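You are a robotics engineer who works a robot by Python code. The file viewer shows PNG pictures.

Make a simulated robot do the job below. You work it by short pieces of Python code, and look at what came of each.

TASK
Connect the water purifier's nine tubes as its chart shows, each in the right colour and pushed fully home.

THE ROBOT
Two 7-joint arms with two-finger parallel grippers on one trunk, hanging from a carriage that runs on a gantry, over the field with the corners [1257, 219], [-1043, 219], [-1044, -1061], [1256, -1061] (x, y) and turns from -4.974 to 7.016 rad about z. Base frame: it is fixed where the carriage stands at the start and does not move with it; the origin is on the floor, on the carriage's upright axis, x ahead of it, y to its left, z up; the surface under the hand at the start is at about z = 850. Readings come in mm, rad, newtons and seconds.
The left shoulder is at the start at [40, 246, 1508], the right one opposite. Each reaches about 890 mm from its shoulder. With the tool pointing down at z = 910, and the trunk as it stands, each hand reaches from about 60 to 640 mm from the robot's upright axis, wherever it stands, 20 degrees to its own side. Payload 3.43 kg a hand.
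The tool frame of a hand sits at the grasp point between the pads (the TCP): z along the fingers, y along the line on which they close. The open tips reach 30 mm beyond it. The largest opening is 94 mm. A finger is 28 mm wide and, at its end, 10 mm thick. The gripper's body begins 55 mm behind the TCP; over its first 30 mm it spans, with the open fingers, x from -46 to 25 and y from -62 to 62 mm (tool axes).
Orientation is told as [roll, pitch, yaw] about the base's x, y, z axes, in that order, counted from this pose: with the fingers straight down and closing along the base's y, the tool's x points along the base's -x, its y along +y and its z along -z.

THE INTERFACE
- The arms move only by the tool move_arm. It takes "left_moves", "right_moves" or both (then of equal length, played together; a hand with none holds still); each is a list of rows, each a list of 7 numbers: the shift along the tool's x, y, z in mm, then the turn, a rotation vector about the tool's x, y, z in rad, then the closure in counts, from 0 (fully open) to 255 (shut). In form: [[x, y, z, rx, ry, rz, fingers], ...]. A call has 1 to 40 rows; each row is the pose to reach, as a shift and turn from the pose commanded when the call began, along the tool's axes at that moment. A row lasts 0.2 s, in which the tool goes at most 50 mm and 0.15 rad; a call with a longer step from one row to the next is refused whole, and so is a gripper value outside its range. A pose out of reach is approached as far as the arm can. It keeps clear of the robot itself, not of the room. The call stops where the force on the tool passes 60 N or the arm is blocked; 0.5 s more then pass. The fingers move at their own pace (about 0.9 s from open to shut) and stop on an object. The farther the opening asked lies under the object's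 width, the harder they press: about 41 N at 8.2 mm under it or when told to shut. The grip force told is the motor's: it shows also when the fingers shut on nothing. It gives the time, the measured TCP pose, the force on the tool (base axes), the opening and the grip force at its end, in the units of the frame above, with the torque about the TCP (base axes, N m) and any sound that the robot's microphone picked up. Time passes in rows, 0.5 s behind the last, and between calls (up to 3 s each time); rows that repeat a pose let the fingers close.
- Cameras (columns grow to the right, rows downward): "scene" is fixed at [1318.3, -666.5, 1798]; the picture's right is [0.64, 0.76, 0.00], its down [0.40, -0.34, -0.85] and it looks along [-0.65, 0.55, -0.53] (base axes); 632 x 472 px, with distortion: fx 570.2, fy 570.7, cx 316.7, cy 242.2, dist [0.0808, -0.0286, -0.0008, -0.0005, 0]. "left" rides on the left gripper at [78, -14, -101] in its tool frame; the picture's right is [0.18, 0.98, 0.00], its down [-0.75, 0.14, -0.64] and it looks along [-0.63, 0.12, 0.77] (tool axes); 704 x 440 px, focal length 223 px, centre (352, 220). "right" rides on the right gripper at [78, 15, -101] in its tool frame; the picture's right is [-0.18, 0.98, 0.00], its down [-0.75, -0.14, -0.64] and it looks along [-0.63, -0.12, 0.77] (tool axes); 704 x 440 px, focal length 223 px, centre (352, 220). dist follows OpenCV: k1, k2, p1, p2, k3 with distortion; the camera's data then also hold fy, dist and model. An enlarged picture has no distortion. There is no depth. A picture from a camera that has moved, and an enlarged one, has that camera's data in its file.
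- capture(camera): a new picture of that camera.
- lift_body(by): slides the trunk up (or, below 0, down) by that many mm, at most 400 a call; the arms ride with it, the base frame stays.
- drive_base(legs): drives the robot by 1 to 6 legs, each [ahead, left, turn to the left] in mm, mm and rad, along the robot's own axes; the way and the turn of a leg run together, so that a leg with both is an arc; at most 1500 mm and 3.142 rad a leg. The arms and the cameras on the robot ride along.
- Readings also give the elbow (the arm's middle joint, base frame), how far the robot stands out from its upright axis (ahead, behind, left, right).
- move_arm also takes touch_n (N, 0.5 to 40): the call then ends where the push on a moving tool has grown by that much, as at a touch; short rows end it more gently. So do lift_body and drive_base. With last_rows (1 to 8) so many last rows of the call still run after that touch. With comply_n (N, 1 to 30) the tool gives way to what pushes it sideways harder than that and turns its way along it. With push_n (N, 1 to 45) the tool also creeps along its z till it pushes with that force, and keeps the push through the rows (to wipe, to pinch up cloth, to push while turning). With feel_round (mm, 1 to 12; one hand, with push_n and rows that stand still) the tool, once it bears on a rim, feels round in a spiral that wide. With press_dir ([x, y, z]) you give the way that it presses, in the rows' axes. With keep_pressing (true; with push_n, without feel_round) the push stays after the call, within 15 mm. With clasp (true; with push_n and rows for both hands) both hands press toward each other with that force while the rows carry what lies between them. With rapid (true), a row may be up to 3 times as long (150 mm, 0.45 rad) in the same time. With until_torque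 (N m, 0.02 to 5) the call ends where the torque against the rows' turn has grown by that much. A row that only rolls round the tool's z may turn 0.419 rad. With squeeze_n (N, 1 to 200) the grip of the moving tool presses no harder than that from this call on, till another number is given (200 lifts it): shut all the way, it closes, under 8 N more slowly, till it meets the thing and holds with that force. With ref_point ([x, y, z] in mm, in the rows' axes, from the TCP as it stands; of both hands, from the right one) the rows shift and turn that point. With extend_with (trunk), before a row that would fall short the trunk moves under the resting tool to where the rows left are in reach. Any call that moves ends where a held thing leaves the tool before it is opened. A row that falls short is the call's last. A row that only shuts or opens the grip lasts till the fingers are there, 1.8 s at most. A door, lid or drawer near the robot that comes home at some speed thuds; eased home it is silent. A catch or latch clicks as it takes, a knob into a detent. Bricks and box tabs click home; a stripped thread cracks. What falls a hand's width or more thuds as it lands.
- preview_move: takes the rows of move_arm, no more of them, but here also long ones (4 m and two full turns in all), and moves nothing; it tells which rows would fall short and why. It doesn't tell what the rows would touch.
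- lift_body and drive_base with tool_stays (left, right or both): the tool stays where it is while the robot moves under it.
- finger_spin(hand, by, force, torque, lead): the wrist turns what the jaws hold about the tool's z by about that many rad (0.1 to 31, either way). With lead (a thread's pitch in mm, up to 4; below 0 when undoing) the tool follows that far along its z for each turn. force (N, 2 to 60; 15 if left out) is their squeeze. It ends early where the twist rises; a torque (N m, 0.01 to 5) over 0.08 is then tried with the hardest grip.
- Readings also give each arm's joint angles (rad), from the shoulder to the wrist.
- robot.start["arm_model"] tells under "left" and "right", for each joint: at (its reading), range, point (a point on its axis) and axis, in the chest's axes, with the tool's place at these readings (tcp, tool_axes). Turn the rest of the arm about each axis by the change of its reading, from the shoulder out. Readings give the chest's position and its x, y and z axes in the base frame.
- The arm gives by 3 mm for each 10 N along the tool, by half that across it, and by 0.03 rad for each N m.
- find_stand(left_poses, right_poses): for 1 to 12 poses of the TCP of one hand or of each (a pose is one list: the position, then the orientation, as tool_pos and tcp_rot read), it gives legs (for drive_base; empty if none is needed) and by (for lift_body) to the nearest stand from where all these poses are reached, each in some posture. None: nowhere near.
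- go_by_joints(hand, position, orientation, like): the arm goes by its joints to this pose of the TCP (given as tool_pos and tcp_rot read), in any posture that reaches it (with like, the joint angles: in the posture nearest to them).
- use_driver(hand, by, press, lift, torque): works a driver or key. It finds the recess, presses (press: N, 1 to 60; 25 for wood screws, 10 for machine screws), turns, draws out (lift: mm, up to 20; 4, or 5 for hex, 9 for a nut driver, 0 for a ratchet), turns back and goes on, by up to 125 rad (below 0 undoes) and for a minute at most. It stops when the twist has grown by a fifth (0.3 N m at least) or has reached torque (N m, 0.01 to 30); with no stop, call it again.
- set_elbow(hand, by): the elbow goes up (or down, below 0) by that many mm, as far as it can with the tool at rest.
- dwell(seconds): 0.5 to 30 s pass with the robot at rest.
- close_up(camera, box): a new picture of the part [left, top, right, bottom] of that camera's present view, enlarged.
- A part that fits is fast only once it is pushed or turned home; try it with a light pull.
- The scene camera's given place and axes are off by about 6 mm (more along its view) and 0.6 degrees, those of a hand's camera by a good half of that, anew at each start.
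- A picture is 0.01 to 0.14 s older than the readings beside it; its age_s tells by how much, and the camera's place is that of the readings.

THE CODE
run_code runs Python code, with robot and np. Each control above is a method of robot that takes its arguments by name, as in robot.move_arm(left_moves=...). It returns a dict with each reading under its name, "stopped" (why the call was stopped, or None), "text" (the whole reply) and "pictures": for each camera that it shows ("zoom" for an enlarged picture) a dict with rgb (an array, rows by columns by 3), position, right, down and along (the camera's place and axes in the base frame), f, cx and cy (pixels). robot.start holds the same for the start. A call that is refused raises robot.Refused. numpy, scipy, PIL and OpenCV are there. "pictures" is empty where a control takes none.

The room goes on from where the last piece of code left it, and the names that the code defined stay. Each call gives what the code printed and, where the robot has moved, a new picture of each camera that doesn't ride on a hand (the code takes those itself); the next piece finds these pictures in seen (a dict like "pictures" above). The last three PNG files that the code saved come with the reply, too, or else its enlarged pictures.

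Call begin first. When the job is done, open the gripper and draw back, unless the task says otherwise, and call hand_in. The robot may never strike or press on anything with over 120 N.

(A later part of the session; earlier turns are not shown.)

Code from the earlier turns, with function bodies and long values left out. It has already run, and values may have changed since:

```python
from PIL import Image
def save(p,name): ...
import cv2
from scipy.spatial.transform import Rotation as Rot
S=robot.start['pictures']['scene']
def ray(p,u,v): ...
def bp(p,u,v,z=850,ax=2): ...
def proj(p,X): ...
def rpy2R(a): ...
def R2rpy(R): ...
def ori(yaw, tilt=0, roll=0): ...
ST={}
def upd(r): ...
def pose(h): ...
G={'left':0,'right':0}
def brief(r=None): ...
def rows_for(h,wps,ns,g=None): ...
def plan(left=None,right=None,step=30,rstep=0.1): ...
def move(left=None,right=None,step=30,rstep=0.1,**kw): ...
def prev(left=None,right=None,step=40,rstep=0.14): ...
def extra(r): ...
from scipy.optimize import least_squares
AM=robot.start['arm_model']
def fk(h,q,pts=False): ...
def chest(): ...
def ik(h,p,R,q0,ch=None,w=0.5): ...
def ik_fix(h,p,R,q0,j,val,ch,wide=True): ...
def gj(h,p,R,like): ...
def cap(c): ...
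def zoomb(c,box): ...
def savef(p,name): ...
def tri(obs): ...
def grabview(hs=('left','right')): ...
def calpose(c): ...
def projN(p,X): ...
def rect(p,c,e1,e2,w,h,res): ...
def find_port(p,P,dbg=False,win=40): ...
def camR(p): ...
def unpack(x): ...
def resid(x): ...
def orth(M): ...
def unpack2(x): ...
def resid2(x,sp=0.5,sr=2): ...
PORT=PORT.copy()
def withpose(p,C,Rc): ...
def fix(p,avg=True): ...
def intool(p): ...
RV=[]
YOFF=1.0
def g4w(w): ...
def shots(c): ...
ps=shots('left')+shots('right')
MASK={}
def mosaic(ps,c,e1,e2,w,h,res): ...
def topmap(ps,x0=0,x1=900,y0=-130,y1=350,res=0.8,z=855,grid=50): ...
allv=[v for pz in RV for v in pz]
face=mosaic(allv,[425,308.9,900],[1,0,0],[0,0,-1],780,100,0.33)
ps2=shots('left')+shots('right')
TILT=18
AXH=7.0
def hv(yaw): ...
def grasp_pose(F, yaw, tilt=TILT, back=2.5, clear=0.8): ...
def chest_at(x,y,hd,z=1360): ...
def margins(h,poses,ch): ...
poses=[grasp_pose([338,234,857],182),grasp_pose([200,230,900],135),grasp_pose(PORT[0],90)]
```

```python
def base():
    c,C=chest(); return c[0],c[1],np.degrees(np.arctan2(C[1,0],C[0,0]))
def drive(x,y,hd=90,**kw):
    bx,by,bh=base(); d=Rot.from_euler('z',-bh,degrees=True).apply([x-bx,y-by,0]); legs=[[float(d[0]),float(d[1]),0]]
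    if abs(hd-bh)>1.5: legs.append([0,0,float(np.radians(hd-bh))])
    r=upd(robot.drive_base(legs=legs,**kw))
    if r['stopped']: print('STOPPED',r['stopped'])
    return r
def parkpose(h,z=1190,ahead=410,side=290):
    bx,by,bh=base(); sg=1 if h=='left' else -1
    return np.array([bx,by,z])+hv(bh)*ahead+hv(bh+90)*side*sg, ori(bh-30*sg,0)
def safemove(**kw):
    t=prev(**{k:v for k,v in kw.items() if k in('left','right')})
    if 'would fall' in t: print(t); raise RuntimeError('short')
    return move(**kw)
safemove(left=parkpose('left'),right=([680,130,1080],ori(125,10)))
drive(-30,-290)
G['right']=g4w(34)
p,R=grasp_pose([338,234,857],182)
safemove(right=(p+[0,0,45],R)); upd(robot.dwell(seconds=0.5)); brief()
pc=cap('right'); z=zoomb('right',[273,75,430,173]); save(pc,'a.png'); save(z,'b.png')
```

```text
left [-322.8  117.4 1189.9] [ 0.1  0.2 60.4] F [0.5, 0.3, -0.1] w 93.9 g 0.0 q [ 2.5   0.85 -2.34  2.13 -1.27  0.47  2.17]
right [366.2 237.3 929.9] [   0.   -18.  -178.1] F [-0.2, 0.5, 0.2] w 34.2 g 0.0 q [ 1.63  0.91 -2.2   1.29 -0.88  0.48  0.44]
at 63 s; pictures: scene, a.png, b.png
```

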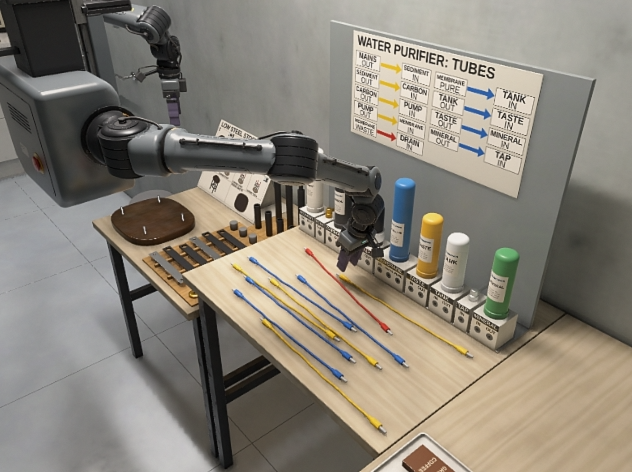

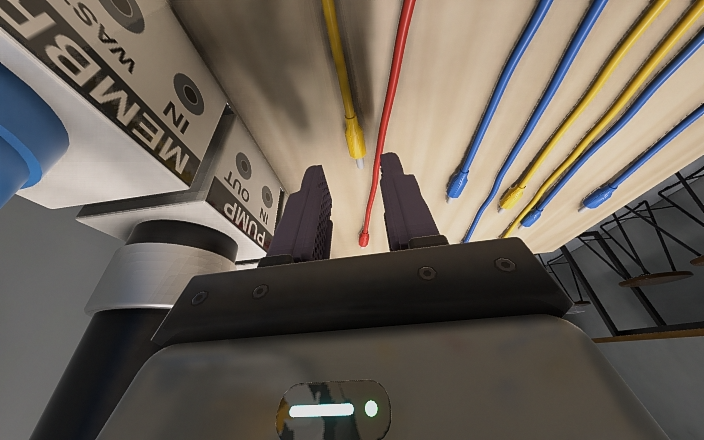

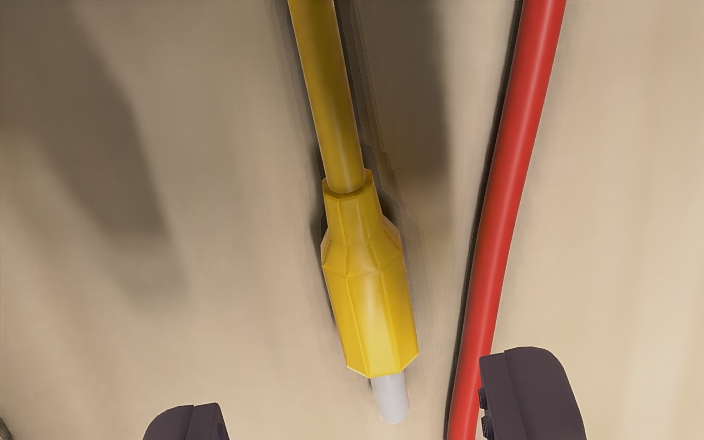

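```python
from scipy.optimize import minimize
def cmask(rgb,col):
    a=cv2.GaussianBlur(rgb,(0,0),0.8).astype('f4')+1; R_,G_,B_=a[...,0],a[...,1],a[...,2]
    if col=='Y': v=np.minimum((0.47-B_/R_)/0.12,(G_/R_-0.58)/0.1)
    if col=='R': v=np.minimum((0.56-G_/R_)/0.12,(R_-50)/20)
    if col=='B': v=(B_/R_-1.3)/0.35
    return np.clip(0.5+v,0,1)*(a.max(2)>35)
DIM=np.array([14,22,26,9.6,35,8.6,16,7.0,6.4])
def frame(yaw,pitch=0):
    a=hv(yaw)*np.cos(np.radians(pitch))+np.array([0,0,np.sin(np.radians(pitch))]); b=hv(yaw+90); return np.c_[a,b,np.cross(a,b)]
def ring(s,w,n=8,roll=0):
    t=(np.arange(n)+0.5)*2*np.pi/n+roll; r=w/2/np.cos(np.pi/n); return np.c_[np.full(n,s),r*np.cos(t),r*np.sin(t)]
def parts(D=None,roll=0):
    D=DIM if D is None else D
    rs=[ring(0,D[0],roll=roll),ring(-D[1],D[0],roll=roll),ring(-D[2],D[3],roll=roll),ring(-D[4],D[5],roll=roll)]
    col=[np.vstack(rs[:3]),np.vstack(rs[2:]),np.vstack([ring(-D[4],D[8],16),ring(-D[4]-14,D[8],16)])]
    stub=np.vstack([ring(0,D[7],16),ring(D[6]-2,D[7],16),ring(D[6],D[7]-2.6,16)])
    return col,stub,rs
def sil(p,F,A,ps,ss=1):
    m=np.zeros(p['rgb'].shape[:2],'u1')
    for P in ps:
        uv=(projN(p,F+P@A.T)-0.5)*16
        cv2.fillConvexPoly(m,cv2.convexHull(uv.round().astype('i4')),255,cv2.LINE_AA,4)
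    return m.astype('f4')/255
def crop(p,box):
    l,t,r,b=box; q=dict(p); q['rgb']=p['rgb'][t:b,l:r]; q['cx']=p['cx']-l; q['cy']=p['cy']-t; return q
def prep(p,col,F,A,pad=40):
    uv=projN(p,F+np.vstack(parts()[0]+[parts()[1]])@A.T); H,W=p['rgb'].shape[:2]
    l,t=np.maximum(uv.min(0)-pad,0).astype(int); r,b=np.minimum(uv.max(0)+pad,[W,H]).astype(int)
    q=crop(p,(l,t,r,b)); q['m']=cmask(q['rgb'],col)*2-1
    if 'valid' in p: q['m']=q['m']*p['valid'][t:b,l:r]
    return q
def score(qs,F,A,D=None,roll=0):
    col,stub,_=parts(D,roll); return sum(float((sil(q,F,A,col)*q['m']).sum()) for q in qs)
def fit_plug(ps,col,F,yaw,free_z=False,pitch=0,search=6,pad=70):
    F=np.array(F,float); qs=[prep(p,col,F,frame(yaw,pitch),pad) for p in ps]
    a,b=hv(yaw),hv(yaw+90)
    def get(x): return F+a*x[0]+b*x[1]+(np.array([0,0,x[3]]) if free_z else 0),yaw+x[2],(pitch+x[4] if free_z else pitch)
    def f(x):
        Fx,yw,pt=get(x); return -score(qs,Fx,frame(yw,pt))
    n=5 if free_z else 3
    c=[np.r_[i,j,k,np.zeros(n-3)] for i in np.linspace(-search,search,5) for j in np.linspace(-search,search,5) for k in(-8,0,8)]
    x=min(c,key=f)
    for sc in(2,0.7):
        x=minimize(f,x,method='Nelder-Mead',options=dict(initial_simplex=np.vstack([x,x+np.diag([1,1,2,1,2][:n])*sc]),xatol=0.03,fatol=0.5,maxfev=300)).x
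    Fx,yw,pt=get(x); area=sum(sil(q,Fx,frame(yw,pt),parts()[0]).sum() for q in qs)
    return Fx,yw,pt,-f(x)/area
def overlay(p,F,A,im=None,D=None,col=(0,255,0)):
    im=p['rgb'].copy() if im is None else im; c,stub,rs=parts(D)
    for P in rs+[stub[-16:],stub[16:32]]:
        cv2.polylines(im,[((projN(p,F+P@A.T)-0.5)*16).round().astype('i4')],True,col,1,cv2.LINE_AA,4)
    return im
zz=fix(z); F,yw,pt,q=fit_plug([zz],'Y',[338,234,857],182); print(F,yw,pt,q)
Image.fromarray(overlay(zz,F,frame(yw))).save('a.png')
# red plug from several views, free height and sizes
vs=[RV[k][1] for k in(0,2,6,14,16,22)]
Fr,ywr,ptr,q=fit_plug(vs,'R',[168.5,247,857],171,free_z=True,search=2,pad=20); print(Fr,ywr,ptr,q)
qs=[prep(p,'R',Fr,frame(ywr),20) for p in vs]
def f(x):
    D=DIM.copy(); D[:6]+=x[5:11]; return -score(qs,Fr+x[:3],frame(ywr+x[3],ptr+x[4]),D,x[11]/20)
o=minimize(f,np.zeros(12),method='Powell',options=dict(xtol=0.02,ftol=1e-4,maxfev=1500)); print(Fr+o.x[:3],o.x[3:5],DIM[:6]+o.x[5:11],o.x[11]/20)
Image.fromarray(overlay(vs[-1],Fr,frame(ywr,ptr))).save('b.png')
```

```text
[340.59536626 232.50888899 857.        ] 182.30673427267055 0 0.76697826
[169.903267   246.19390161 855.58160463] 170.58517747879225 0.8848822965106593 0.75890106
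[169.90151936 246.37625075 855.63874465] [-0.43246586 -0.16425529] [13.14776962 21.52384231 25.33314776  8.781611   52.02026523 -3.65964508] 0.12831072089491063
at 63 s; pictures: a.png, b.png
```

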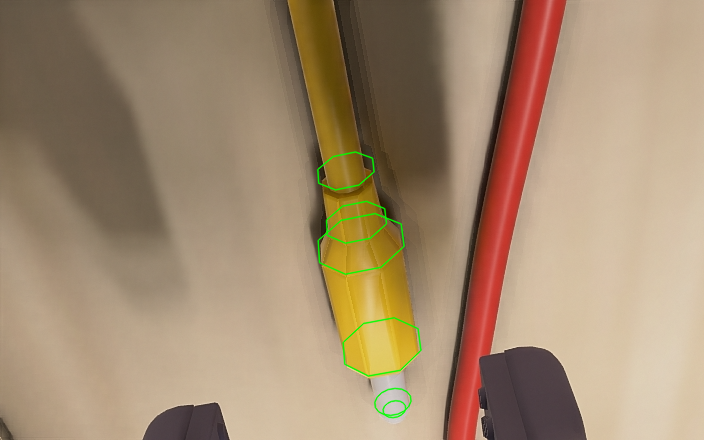

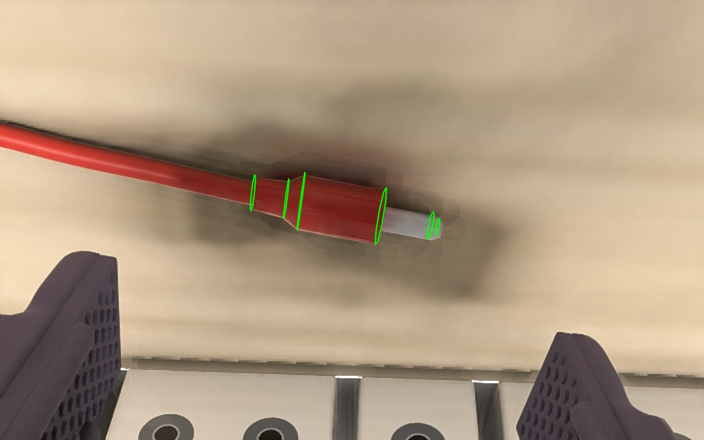

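```python
DIM=np.array([13.1,21.6,25.3,8.9,34,8.5,16,6.8,6.3]); AXH=6.5; ZAX=856.
def prep(p,col,F,A,pad=40):
    uv=projN(p,F+np.vstack(parts()[0]+[parts()[1]])@A.T); H,W=p['rgb'].shape[:2]
    l,t=np.maximum(uv.min(0)-pad,0).astype(int); r,b=np.minimum(uv.max(0)+pad,[W,H]).astype(int)
    q=crop(p,(l,t,r,b)); cm=cmask(q['rgb'],col); q['m']=cm*2-1
    a=cv2.GaussianBlur(q['rgb'],(0,0),0.8).astype('f4')+1; br=a[...,2]/a[...,0]; gr=a[...,1]/a[...,0]
    gm=np.clip(0.5+np.minimum(np.minimum((br-0.88)/0.08,(1.3-br)/0.1),(gr-0.92)/0.04),0,1)*(a.min(2)>55)
    q['g']=gm*2-1
    return q
def score(qs,F,A,D=None,roll=0):
    col,stub,_=parts(D,roll); t=0
    for q in qs:
        s1=sil(q,F,A,col); t+=float((s1*q['m']).sum())+float((sil(q,F,A,[stub])*(1-s1)*q['g']).sum())
    return t
F,yw,pt,q=fit_plug([zz],'Y',[339,234,ZAX],182); print(F,yw,pt,q)
print(fit_plug([zz],'Y',[339,234,ZAX],182,free_z=True))
qq=prep(zz,'Y',F,frame(yw),400)
Image.fromarray(np.hstack([overlay(zz,F,frame(yw))[:,200:550],(np.dstack([qq['m'],qq['m'],qq['g']])[:,200:550]*127+127).astype('u1')])).save('a.png')
def est(h):
    p=fix(cap(h)); return p['ep'],p['eR']
def moverel(h,dp,dR=None,n=None,step=20,g=None,hold=0,**kw):
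    # dp in base axes, dR a rotation in base axes
    p0,Ra=pose(h); dp=np.array(dp,float); rv=np.zeros(3) if dR is None else Ra.T@Rot.from_matrix(dR).as_rotvec()
    n=n or max(1,int(np.ceil(np.linalg.norm(dp)/step)),int(np.ceil(np.linalg.norm(rv)/0.08)))
    if g is not None: G[h]=g
    rows=[[*map(float,Ra.T@dp*i/n),*map(float,rv*i/n),int(G[h])] for i in range(1,n+1)]; rows+=[rows[-1]]*hold
    r=upd(robot.move_arm(**{h+'_moves':rows},**kw))
    if r['stopped']: print('STOPPED:',r['stopped'])
    return r
p,R=grasp_pose(F,yw); print(p,zz['ep'])
moverel('right',p+[0,1.5,14]-zz['ep'],R@zz['eR'].T,g=g4w(23),hold=2); brief()
z=fix(zoomb('right',[283,100,440,198])); F2,yw2,pt,q=fit_plug([z],'Y',F,yw); print(F2,yw2,q,z['ep'],grasp_pose(F2,yw2)[0])
Image.fromarray(overlay(z,F2,frame(yw2))).save('b.png')
```

```text
[339.04273492 232.633097   856.        ] 182.28641486746093 0 0.90946704
(array([341.44432748, 232.58944344, 859.10190101]), np.float64(182.53131564109793), np.float64(6.696047368513934), np.float32(0.85779876))
[364.06817026 234.63307588 883.15793341] [366.62432429 237.47617809 929.27441741]
left [-322.7  117.4 1189.9] [ 0.1  0.2 60.4] F [0.2, -0.2, 0.3] w 93.9 g 0.0 q [ 2.5   0.85 -2.34  2.13 -1.27  0.47  2.17]
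right [363.6 235.4 896.1] [ 1.000e-01 -1.810e+01 -1.775e+02] F [-1.2, -0.3, -0.4] w 23.6 g 0.1 q [ 1.55  0.88 -2.19  1.24 -0.83  0.47  0.43]
[338.68634644 232.88088765 856.        ] 181.78600970102713 0.9268315 [362.98243816 236.27785343 896.48011224] [363.72829436 234.66222795 883.15793341]
at 64 s; pictures: scene, a.png, b.png
```

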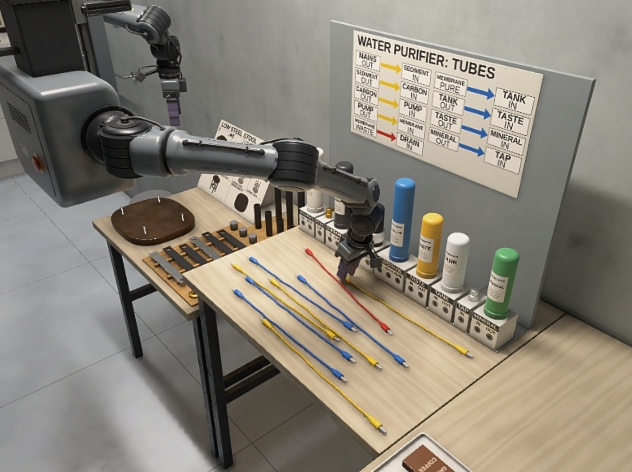

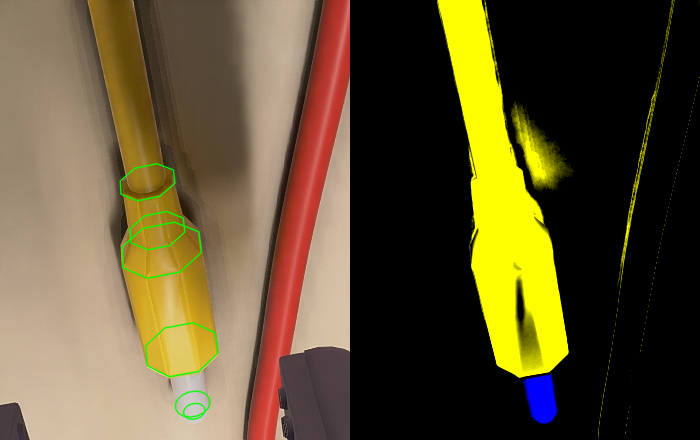

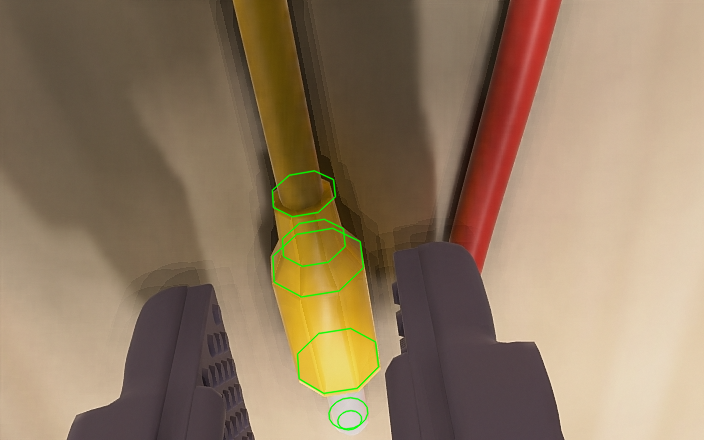

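```python
tgt=grasp_pose(F2,yw2)[0]+[0,1.5,0]
d=tgt-z['ep']; moverel('right',d+[0,0,3],n=3,hold=1)
print(ST['right_tool_pos'],ST['right_ft_force'])
r=moverel('right',[0,0,-7],n=12,touch_n=2.5); print(r['right_tool_pos'],r['right_ft_force']); extra(r)
r=upd(robot.dwell(seconds=0.6)); print(r['right_tool_pos'],r['right_ft_force'])
z=fix(zoomb('right',[283,110,440,208])); print(z['ep'],(z['ep']+z['eR']@[14,0,30]))
save(z,'a.png')
```

```text
[361.5, 235.0, 886.8] [0.9, 0.4, 0.1]
STOPPED: stopped in row 6 (right hand): the force on the tool changed by as much as was asked; the commanded pose now lies on the row's line, as far along as the tool got
[362.3, 236.5, 884.6] [0.1, 0.0, 1.1]
right joints allow a turn about the tool's z of: [2.967, -3.665]
stopped in row 6 (right hand): the force on the tool changed by as much as was asked; the commanded pose now lies on the row's line, as far along as the tool got
[362.7, 234.8, 885.2] [-0.4, -0.1, 0.4]
[363.76710018 235.35253031 885.24602756] [367.7314116  235.49857072 852.37867435]
at 67 s; pictures: scene, a.png
```

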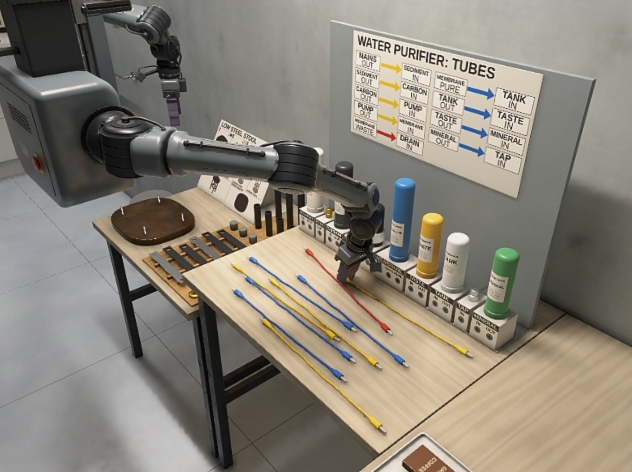

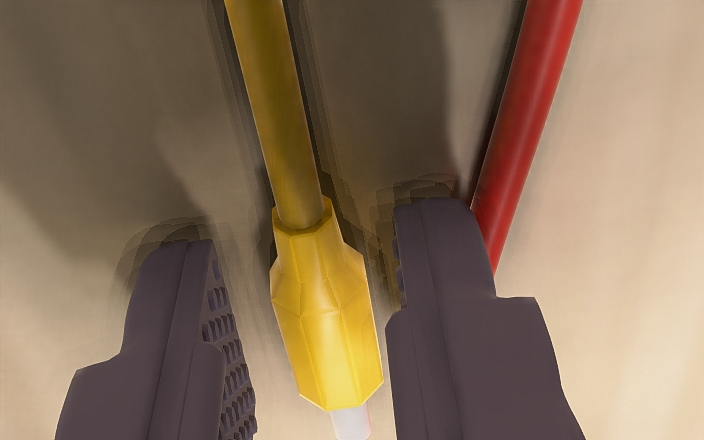

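```python
for i in range(4):
    r=moverel('right',[0,0,-0.7],n=1,hold=3); e=est('right'); print(r['right_tool_pos'],r['right_ft_force'],r['right_wrist_torque'],(e[0]+e[1]@[14,0,30]).round(1))
    if r['right_ft_force'][2]>4: break
z=fix(zoomb('right',[283,120,440,218])); save(z,'a.png')
```

```text
[362.7, 235.0, 884.8] [0.3, 0.2, 1.5] [-0.03, 0.02, -0.02] [367.7 235.7 852. ]
[364.6, 236.0, 883.3] [0.5, -0.5, 1.7] [-0.04, 0.03, -0.01] [368.4 236.  850.6]
[364.4, 235.8, 883.3] [0.9, 1.2, 2.0] [-0.02, -0.01, 0.03] [368.2 235.9 850.6]
[364.5, 235.9, 883.1] [0.9, 0.5, 4.1] [-0.06, 0.03, 0.0] [368.3 235.9 850.4]
at 71 s; pictures: scene, a.png
```

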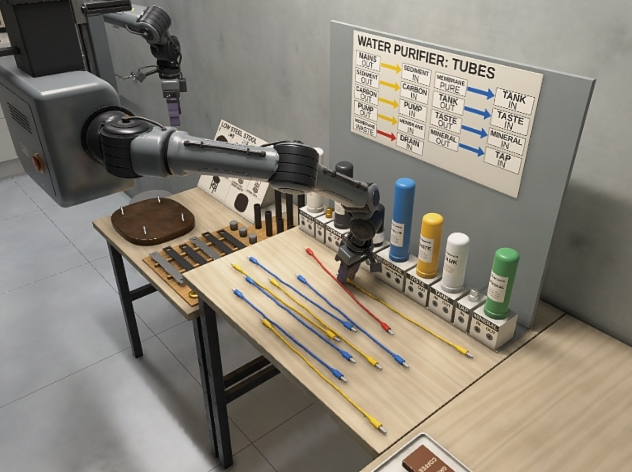

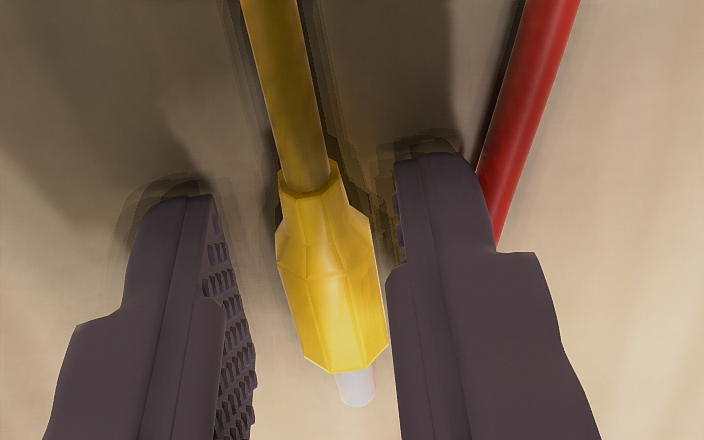

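```python
moverel('right',[0,0,1.6],n=1,hold=1)
moverel('right',[0,0,0],n=1,g=255,hold=2); print(ST['right_width'],ST['right_grip_force'],ST['right_ft_force'])
HB=[293,135,410,208]
z1=fix(zoomb('right',HB))
moverel('right',[0,0,35],step=10,hold=1); print(ST['right_width'],ST['right_grip_force'],ST['right_ft_force'])
z2=fix(zoomb('right',HB))
# nominal plug in the tool frame
def nominal_in_tool(tilt=TILT):
    p,R=grasp_pose([0,0,0],0,tilt); return R.T@(-p),R.T@frame(0)
Ft,At=nominal_in_tool(); print(Ft,At)
Image.fromarray(overlay(intool(z1),Ft,At)).save('a.png'); Image.fromarray(overlay(intool(z2),Ft,At)).save('b.png')
```

```text
12.2 40.6 [-0.1, -0.7, 0.8]
12.1 41.1 [-0.3, -0.3, -0.6]
[-15.46527608   1.          33.58051388] [[-9.51056516e-01 -5.82354159e-17 -3.09016994e-01]
 [ 0.00000000e+00  1.00000000e+00  0.00000000e+00]
 [ 3.09016994e-01  1.89218337e-17 -9.51056516e-01]]
at 74 s; pictures: scene, a.png, b.png
```

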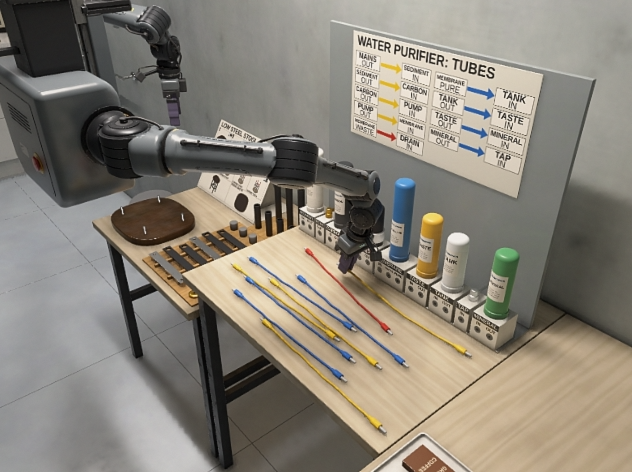

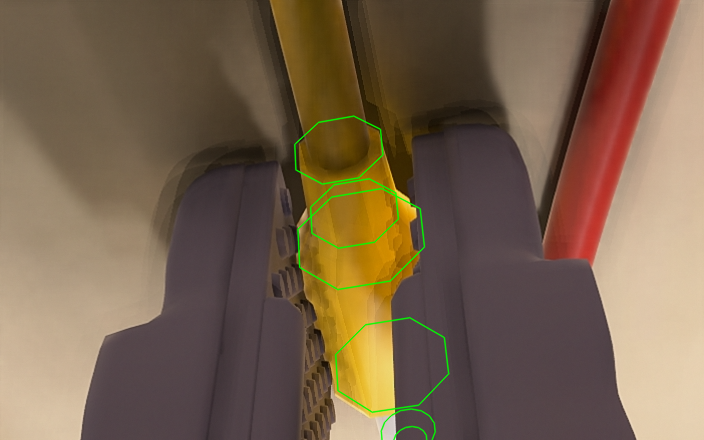

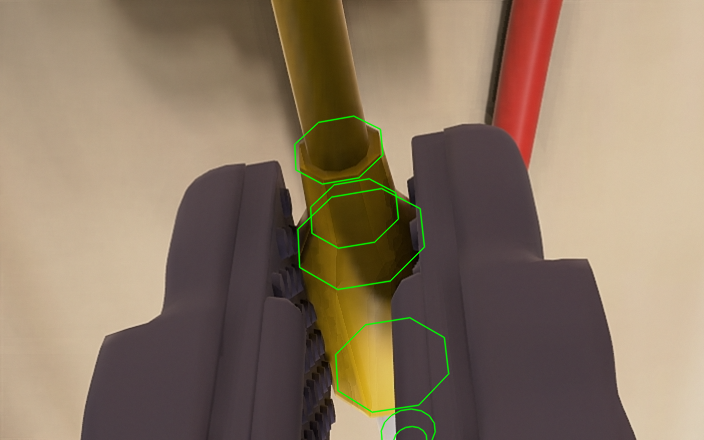

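```python
Image.fromarray(topmap(ps2[:3],x0=-200,x1=200,y0=150,y1=500,res=0.5,z=865,grid=25)).save('a.png')
z=zoomb('scene',[240,135,346,255]); save(z,'b.png')
print(bp(S,281,233,865),bp(S,302,222,865),bp(S,290,227,865))
save(RV[0][0],'c.png')
for X in([20,300,865],[20,300,950],[20,350,865],[20,350,1100]): print(X,proj(RV[0][0],X),proj(z,X))
```

```text
[ 50.83546704 252.49568475 865.        ] [ 38.9890758  347.98950235 865.        ] [ 39.33785155 297.71752111 865.        ]
[20, 300, 865] [469.72313575 199.12617044] [291.73663148 351.85085098]
[20, 300, 950] [484.61668969 257.68290397] [288.84230363 260.62202985]
[20, 350, 865] [449.68654258 217.3718092 ] [339.00606207 332.64332427]
[20, 350, 1100] [486.4437575  412.33811173] [334.07901957  71.71569363]
at 74 s; pictures: a.png, b.png, c.png
```

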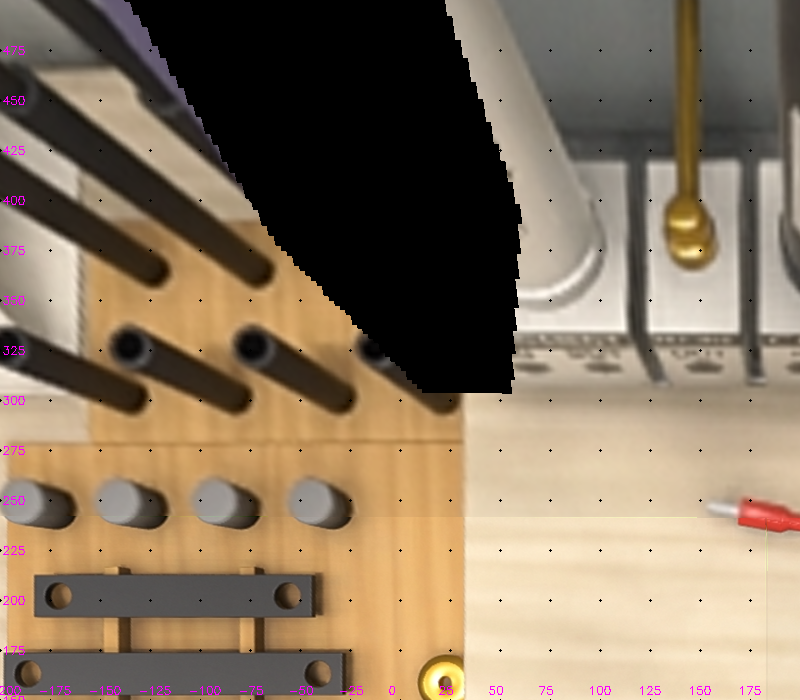

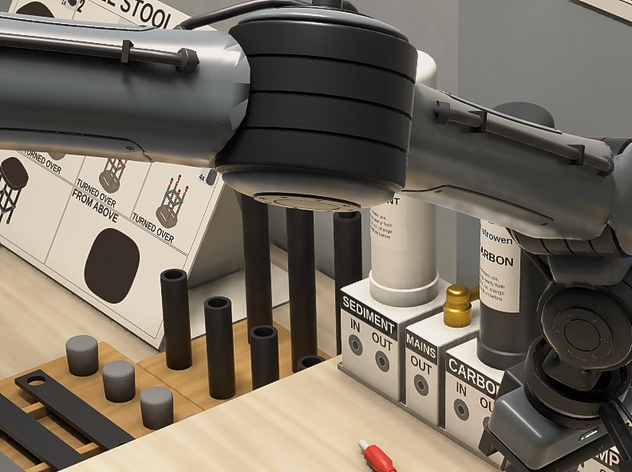

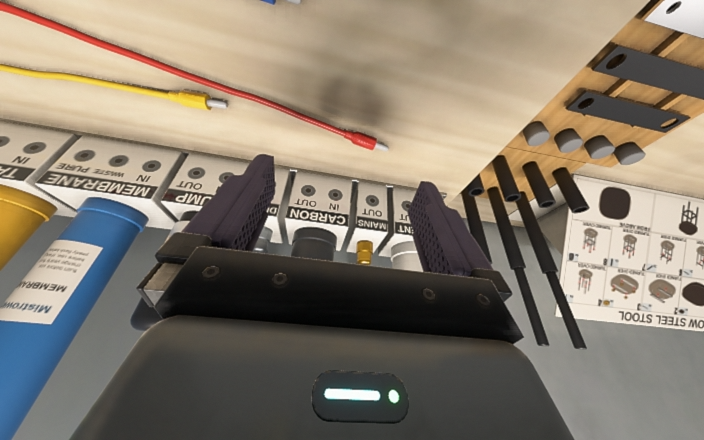

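```python
def hold_pose(F,yaw,Ft_=None,tilt=TILT):
    R=ori(yaw,tilt); return np.array(F,float)-R@(Ft if Ft_ is None else Ft_),R
wp=[hold_pose([210,235,905],165),hold_pose([110,235,900],125),hold_pose(PORT[0]+[0,-45,0],90)]
safemove(right=wp,step=15,rstep=0.08); upd(robot.dwell(seconds=0.5)); brief()
pc=fix(cap('right')); z=fix(zoomb('right',[273,135,430,233]))
save(pc,'a.png'); Image.fromarray(overlay(intool(z),Ft,At)).save('b.png')
for i in range(18):
    for im in(z,pc):
        b=find_port(im,PORT[i])
        if b is not None: print(i,im is z,(b[1]-PORT[i]).round(2),round(b[2],2),round(b[3],2))
```

```text
left [-322.8  117.3 1189.9] [ 0.1  0.2 60.4] F [-0.4, -0.2, 0.4] w 93.9 g 0.1 q [ 2.49  0.85 -2.34  2.13 -1.26  0.47  2.17]
right [ 73.4 240.7 914.9] [ -0.3 -17.9  90.1] F [0.8, -0.1, -1.0] w 12.1 g 41.1 q [ 1.35  0.44 -1.77  1.57 -1.13 -0.48  2.64]
2 False [0.25 0.   0.64] 8.9 0.12
3 False [0.11 0.   0.63] 8.92 0.11
4 False [0.16 0.   0.7 ] 8.89 0.11
5 False [0.22 0.   0.69] 8.9 0.09
6 False [0.08 0.   0.71] 8.87 0.08
7 False [0.12 0.   0.77] 8.82 0.09
8 False [0.19 0.   0.79] 8.76 0.1
9 False [0.13 0.   0.84] 8.68 0.11
at 81 s; pictures: scene, a.png, b.png
```

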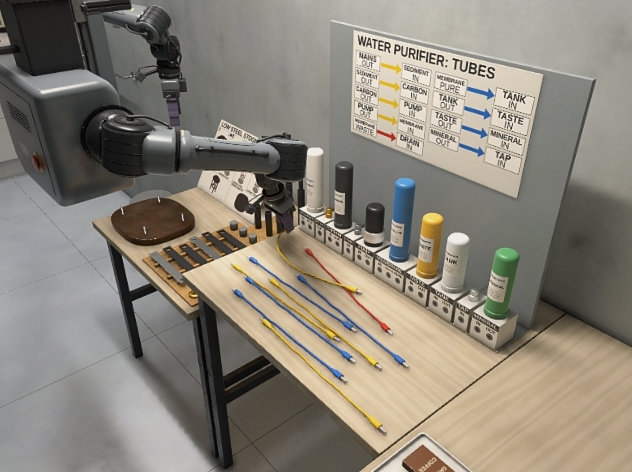

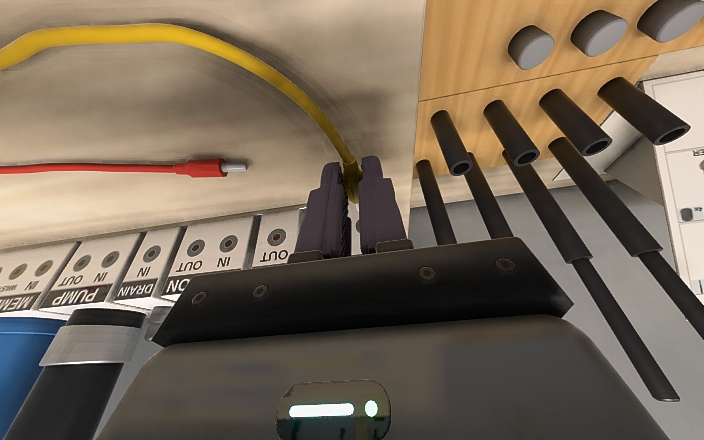

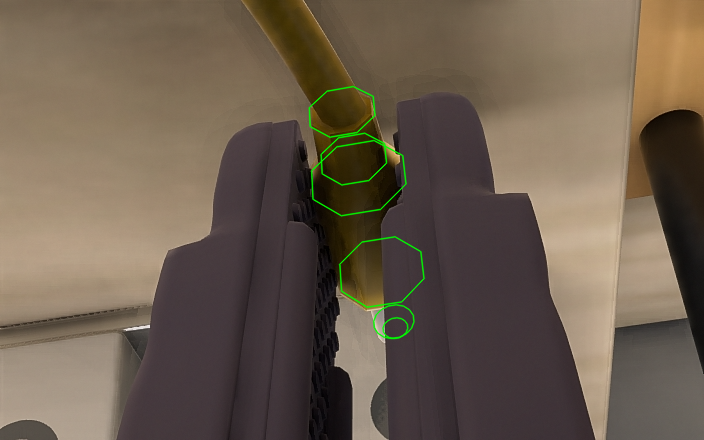

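```python
def locate(h,verbose=True,ims=None):
    pc=fix(cap(h)); ims=[fix(zoomb(h,[190,135,514,337])),pc]
    obs=[]
    for i in range(18):
        if abs(PORT[i,0]-pc['ep'][0])>260: continue
        for im in ims:
            b=find_port(im,PORT[i])
            if b is not None and np.linalg.norm(b[1]-PORT[i])<4: obs.append((i,im,b[0])); break
    def f(x):
        r=[]
        for i,im,uv in obs:
            dR=Rot.from_rotvec(x[3:]/1000).as_matrix(); q=withpose(im,pc['ep']+x[:3]+dR@(im['position']-pc['ep']),dR@camR(im))
            r+=list((projN(q,PORT[i])-uv)*222.7/im['f']/0.15)
        return np.r_[r,x[:3]/0.6,x[3:]/1.5]
    x=least_squares(f,np.zeros(6),loss='soft_l1').x
    ep=pc['ep']+x[:3]; eR=Rot.from_rotvec(x[3:]/1000).as_matrix()@pc['eR']
    if verbose: print('ports',[o[0] for o in obs],'corr',x.round(2))
    return ep,eR,ims
def tip_err(ep,eR,k,Ft_=None,At_=None):
    Ft_=Ft if Ft_ is None else Ft_; At_=At if At_ is None else At_
    a=eR@At_[:,0]; return ep+eR@Ft_+16*a-PORT[k], np.degrees([np.arctan2(a[1],a[0]),np.arcsin(a[2])])
ep,eR,ims=locate('right'); e,ang=tip_err(ep,eR,0); print(e,ang)
moverel('right',-e+[0,-3,0],step=8,hold=2)
ep,eR,ims=locate('right'); e,ang=tip_err(ep,eR,0); print(e,ang)
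z=fix(zoomb('right',[293,150,410,223])); im=overlay(intool(z),Ft,At); save(dict(rgb=im),'a.png')
uv=proj(S,PORT[0]); z=zoomb('scene',[uv[0]-53,uv[1]-40,uv[0]+53,uv[1]+39]); save(z,'b.png')
```

```text
ports [2, 3, 4, 5, 6] corr [-0.23 -0.08 -0.57 -0.19  0.3   0.07]
[  0.31869044 -26.46831884  -0.22350808] [ 8.99893976e+01 -7.43979187e-02]
ports [2, 3, 4, 5, 6] corr [-0.34  0.41  0.56  0.17  0.41 -0.27]
[-0.13293314 -3.41048246  0.52353869] [ 8.99944566e+01 -2.55900740e-02]
at 87 s; pictures: scene, a.png, b.png
```

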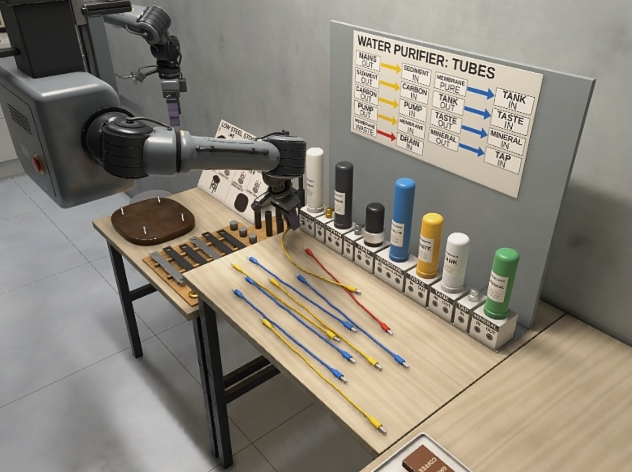

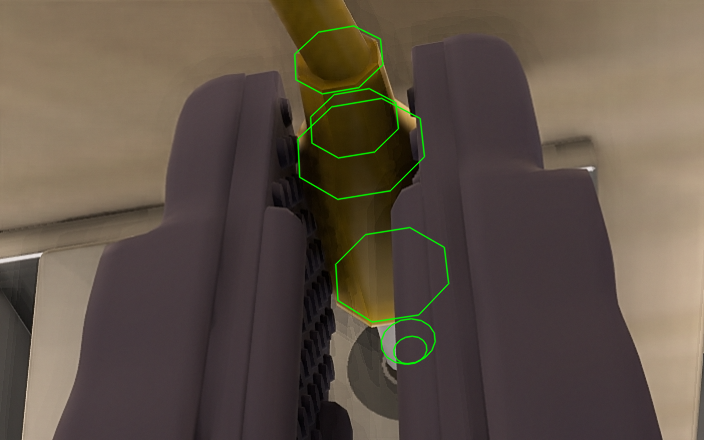

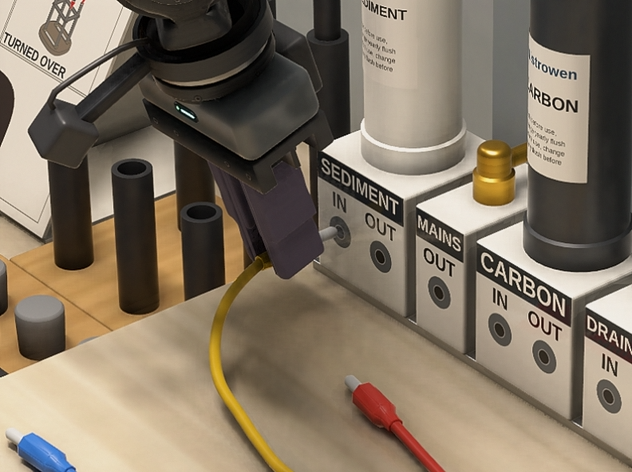

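```python
moverel('right',[0.1,1,-0.9],n=1,hold=1)
def sounds(r): return [l for l in r['text'].split('\n') if 'sound' in l.lower() or 'click' in l.lower() or 'heard' in l.lower()]
tot=-2.4
for i in range(12):
    r=moverel('right',[0,1.5,0],n=1,hold=2); tot+=1.5
    p,R=pose('right'); print(round(tot,1),(p+R@Ft+16*R@At[:,0]-PORT[0]).round(1),r['right_ft_force'],r['right_wrist_torque'],sounds(r))
    if np.linalg.norm(r['right_ft_force'])>10: break
z=fix(zoomb('right',[293,150,410,223])); im=overlay(intool(z),Ft,At); save(dict(rgb=im),'a.png')
uv=proj(S,PORT[0]); z=zoomb('scene',[uv[0]-53,uv[1]-40,uv[0]+53,uv[1]+39]); save(z,'b.png')
```

```text
-0.9 [ 0.2 -2.8 -0. ] [0.8, 0.7, -0.9] [0.01, 0.01, 0.01] []
0.6 [-0.5 -0.4  0.8] [0.3, 0.2, -0.7] [0.02, 0.0, -0.01] []
2.1 [ 0.4  1.3 -0.1] [0.2, -0.6, -1.4] [-0.05, -0.03, 0.03] []
3.6 [-0.7  2.4 -1.5] [-0.4, -0.7, -2.0] [-0.09, 0.02, 0.03] []
5.1 [-1.   2.7 -1.1] [0.6, -1.2, -2.4] [-0.12, -0.01, 0.04] []
6.6 [-0.3  4.9 -0.9] [1.0, -2.6, -0.6] [-0.16, -0.01, 0.01] []
8.1 [ 0.   5.5 -2.5] [0.4, -3.9, -1.4] [-0.14, -0.01, -0.03] []
9.6 [-0.9  7.3 -2.3] [-0.4, -2.7, -1.1] [-0.1, -0.02, 0.03] []
11.1 [ 0.9  9.1 -2. ] [0.2, -2.9, -2.1] [-0.16, -0.02, 0.04] []
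12.6 [ 0.2 10.  -1.2] [0.1, -4.6, -0.9] [-0.15, -0.02, 0.01] []
14.1 [ 0.9 10.5 -2.2] [-0.3, -5.4, 0.0] [-0.16, 0.01, 0.03] []
15.6 [ 0.9 11.  -2.3] [-0.3, -6.7, -0.8] [-0.17, 0.01, 0.03] []
at 97 s; pictures: scene, a.png, b.png
```

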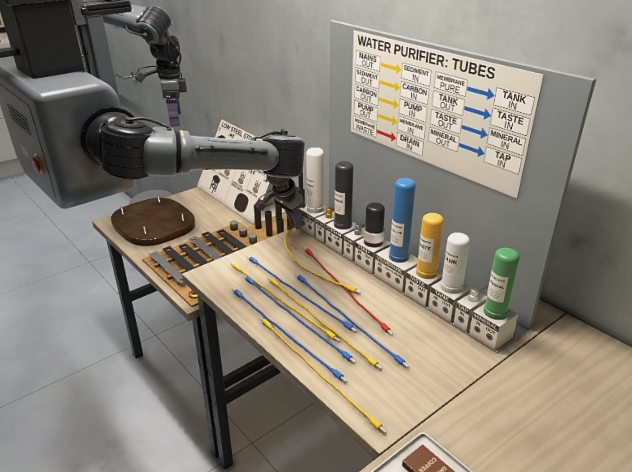

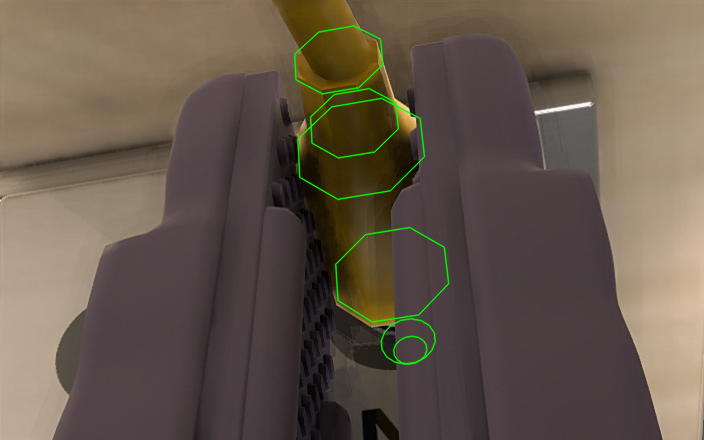

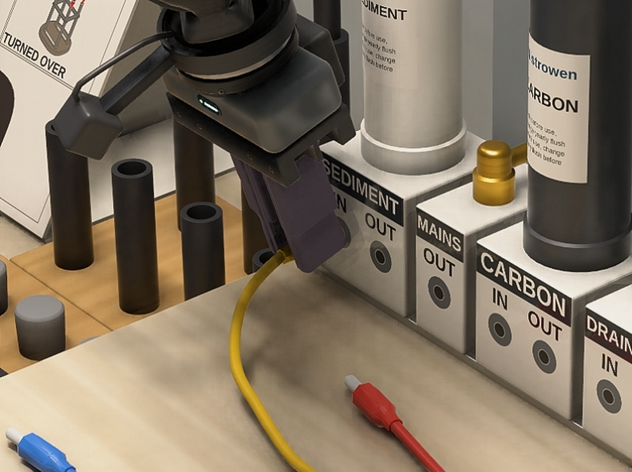

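```python
for i in range(14):
    r=moverel('right',[0,1.2,0],n=1,hold=2); tot+=1.2
    p,R=pose('right'); print(round(tot,1),(p+R@Ft+16*R@At[:,0]-PORT[0]).round(1),np.degrees(r['right_tcp_rot']).round(1),r['right_ft_force'],r['right_wrist_torque'],sounds(r))
    if np.linalg.norm(r['right_ft_force'])>24: break
ep,eR,ims=locate('right'); print(tip_err(ep,eR,0)); extra(r)
z=fix(zoomb('right',[293,150,410,223])); im=overlay(intool(z),Ft,At); save(dict(rgb=im),'a.png')
uv=proj(S,PORT[0]); z=zoomb('scene',[uv[0]-53,uv[1]-40,uv[0]+53,uv[1]+39]); save(z,'b.png')
```

```text
16.8 [-0.5 11.6 -1.6] [ -0.3 -17.7  89.8] [0.8, -9.0, 0.6] [-0.2, -0.01, 0.04] []
18.0 [-0.5 11.7 -1.6] [ -0.3 -17.6  89.8] [0.4, -10.0, 0.5] [-0.19, -0.02, -0.04] []
19.2 [-0.4 12.3 -2.8] [ -0.3 -17.7  89.8] [1.5, -10.6, 3.9] [-0.17, -0.01, -0.05] []
20.4 [ 0.1 14.6 -1.4] [ -0.2 -17.6  89.8] [-0.7, -8.5, 0.8] [-0.24, 0.03, 0.05] []
21.6 [ 0.9 15.6 -2.1] [ -0.2 -17.6  89.8] [-1.2, -9.7, 0.3] [-0.2, 0.0, 0.06] ['heard: snap']
22.8 [ 0.1 16.2 -1.5] [ -0.3 -17.7  89.8] [0.6, -9.6, 2.9] [-0.19, 0.01, 0.0] []
24.0 [ 0.1 16.2 -1.4] [ -0.3 -17.5  89.8] [0.9, -12.3, 2.1] [-0.25, -0.02, 0.03] []
25.2 [ 0.1 16.2 -1.4] [ -0.3 -17.5  89.9] [2.0, -14.5, 5.3] [-0.23, -0.06, 0.0] []
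26.4 [ 0.2 16.2 -1.4] [ -0.3 -17.5  89.9] [1.6, -16.5, 6.0] [-0.27, -0.01, 0.01] []
27.6 [ 0.  16.2 -1.5] [ -0.5 -17.2  90.1] [1.8, -21.0, 7.2] [-0.34, 0.0, 0.0] []
28.8 [-0.  16.3 -1.6] [ -0.3 -17.1  90.1] [1.2, -22.8, 7.1] [-0.33, -0.06, -0.04] []
30.0 [ 0.1 16.2 -1.8] [ -0.5 -16.8  90. ] [1.3, -24.6, 8.3] [-0.37, -0.05, -0.05] []
ports [2, 3, 4, 5, 6] corr [-0.06  0.51 -0.16  0.04  0.37  0.87]
(array([-0.0390964 , 17.13375859, -2.09827768]), array([89.94062421, -1.14095976]))
right joints allow a turn about the tool's z of: [3.84, -5.934]
at 106 s; pictures: scene, a.png, b.png
```

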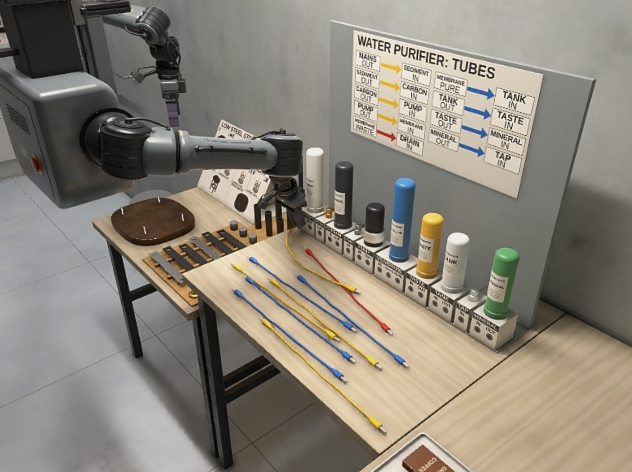

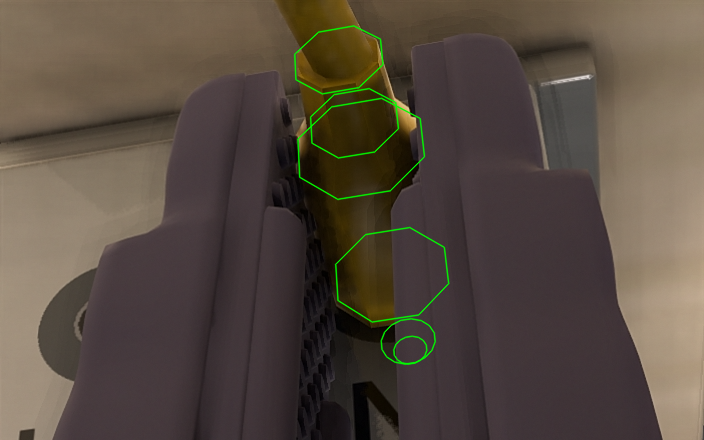

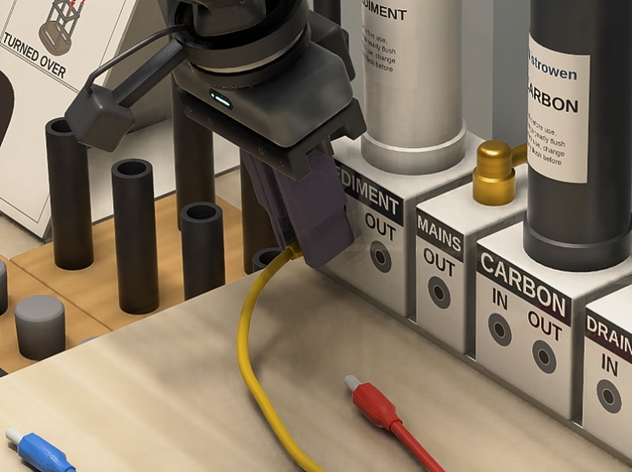

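```python
for dy in(-7,-3,-2,-2,-2):
    r=moverel('right',[0,dy,0],step=3,hold=2); tot+=dy
    ep,eR,ims=locate('right',False); e,ang=tip_err(ep,eR,0)
    print(round(tot,1),e.round(2),ang.round(1),r['right_ft_force'],sounds(r))
    if r['right_ft_force'][1]>3.5: break
save(ims[0],'a.png')
```

```text
23.0 [ 0.04 17.2  -2.05] [89.8 -0.5] [0.0, -9.2, 2.6] []
20.0 [-0.07 16.98 -1.84] [89.8 -0.3] [0.0, -5.4, 0.7] []
18.0 [-0.03 17.08 -1.88] [89.7  0.1] [-0.8, 1.5, -4.6] []
16.0 [ 0.13 17.15 -1.99] [89.6  0.2] [-0.3, 4.6, -4.3] []
at 109 s; pictures: scene, a.png
```

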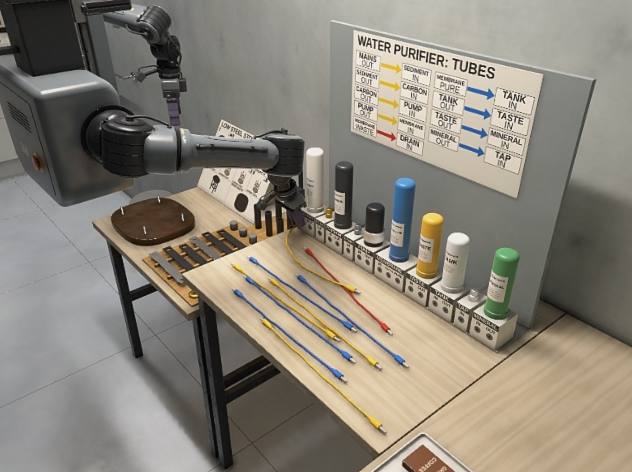

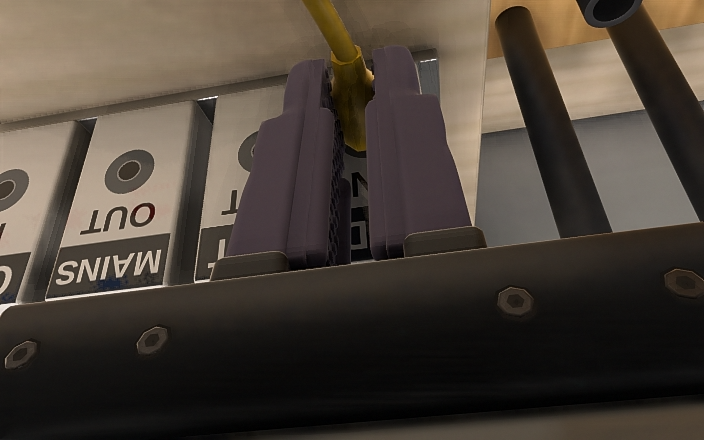

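```python
moverel('right',[0,3,0],n=1,hold=1); print(ST['right_ft_force'])
moverel('right',[0,0,0],n=1,g=g4w(22),hold=1); print(ST['right_ft_force'],ST['right_width'])
moverel('right',[0,-12,40],step=10)
G['right']=0
safemove(right=([190,215,1060],ori(95,-5))); upd(robot.dwell(seconds=0.5))
ps=shots('right'); Image.fromarray(topmap(ps,x0=0,x1=600,y0=50,y1=340,res=0.55)).save('a.png')
def look_port(k,name='b.png'):
    uv=proj(S,PORT[k]); z=zoomb('scene',[uv[0]-53,uv[1]-40,uv[0]+53,uv[1]+39]); save(z,name)
look_port(0)
```

```text
[1.1, -2.7, 1.0]
[0.6, 0.8, 0.0] 22.0
at 114 s; pictures: scene, a.png, b.png
```

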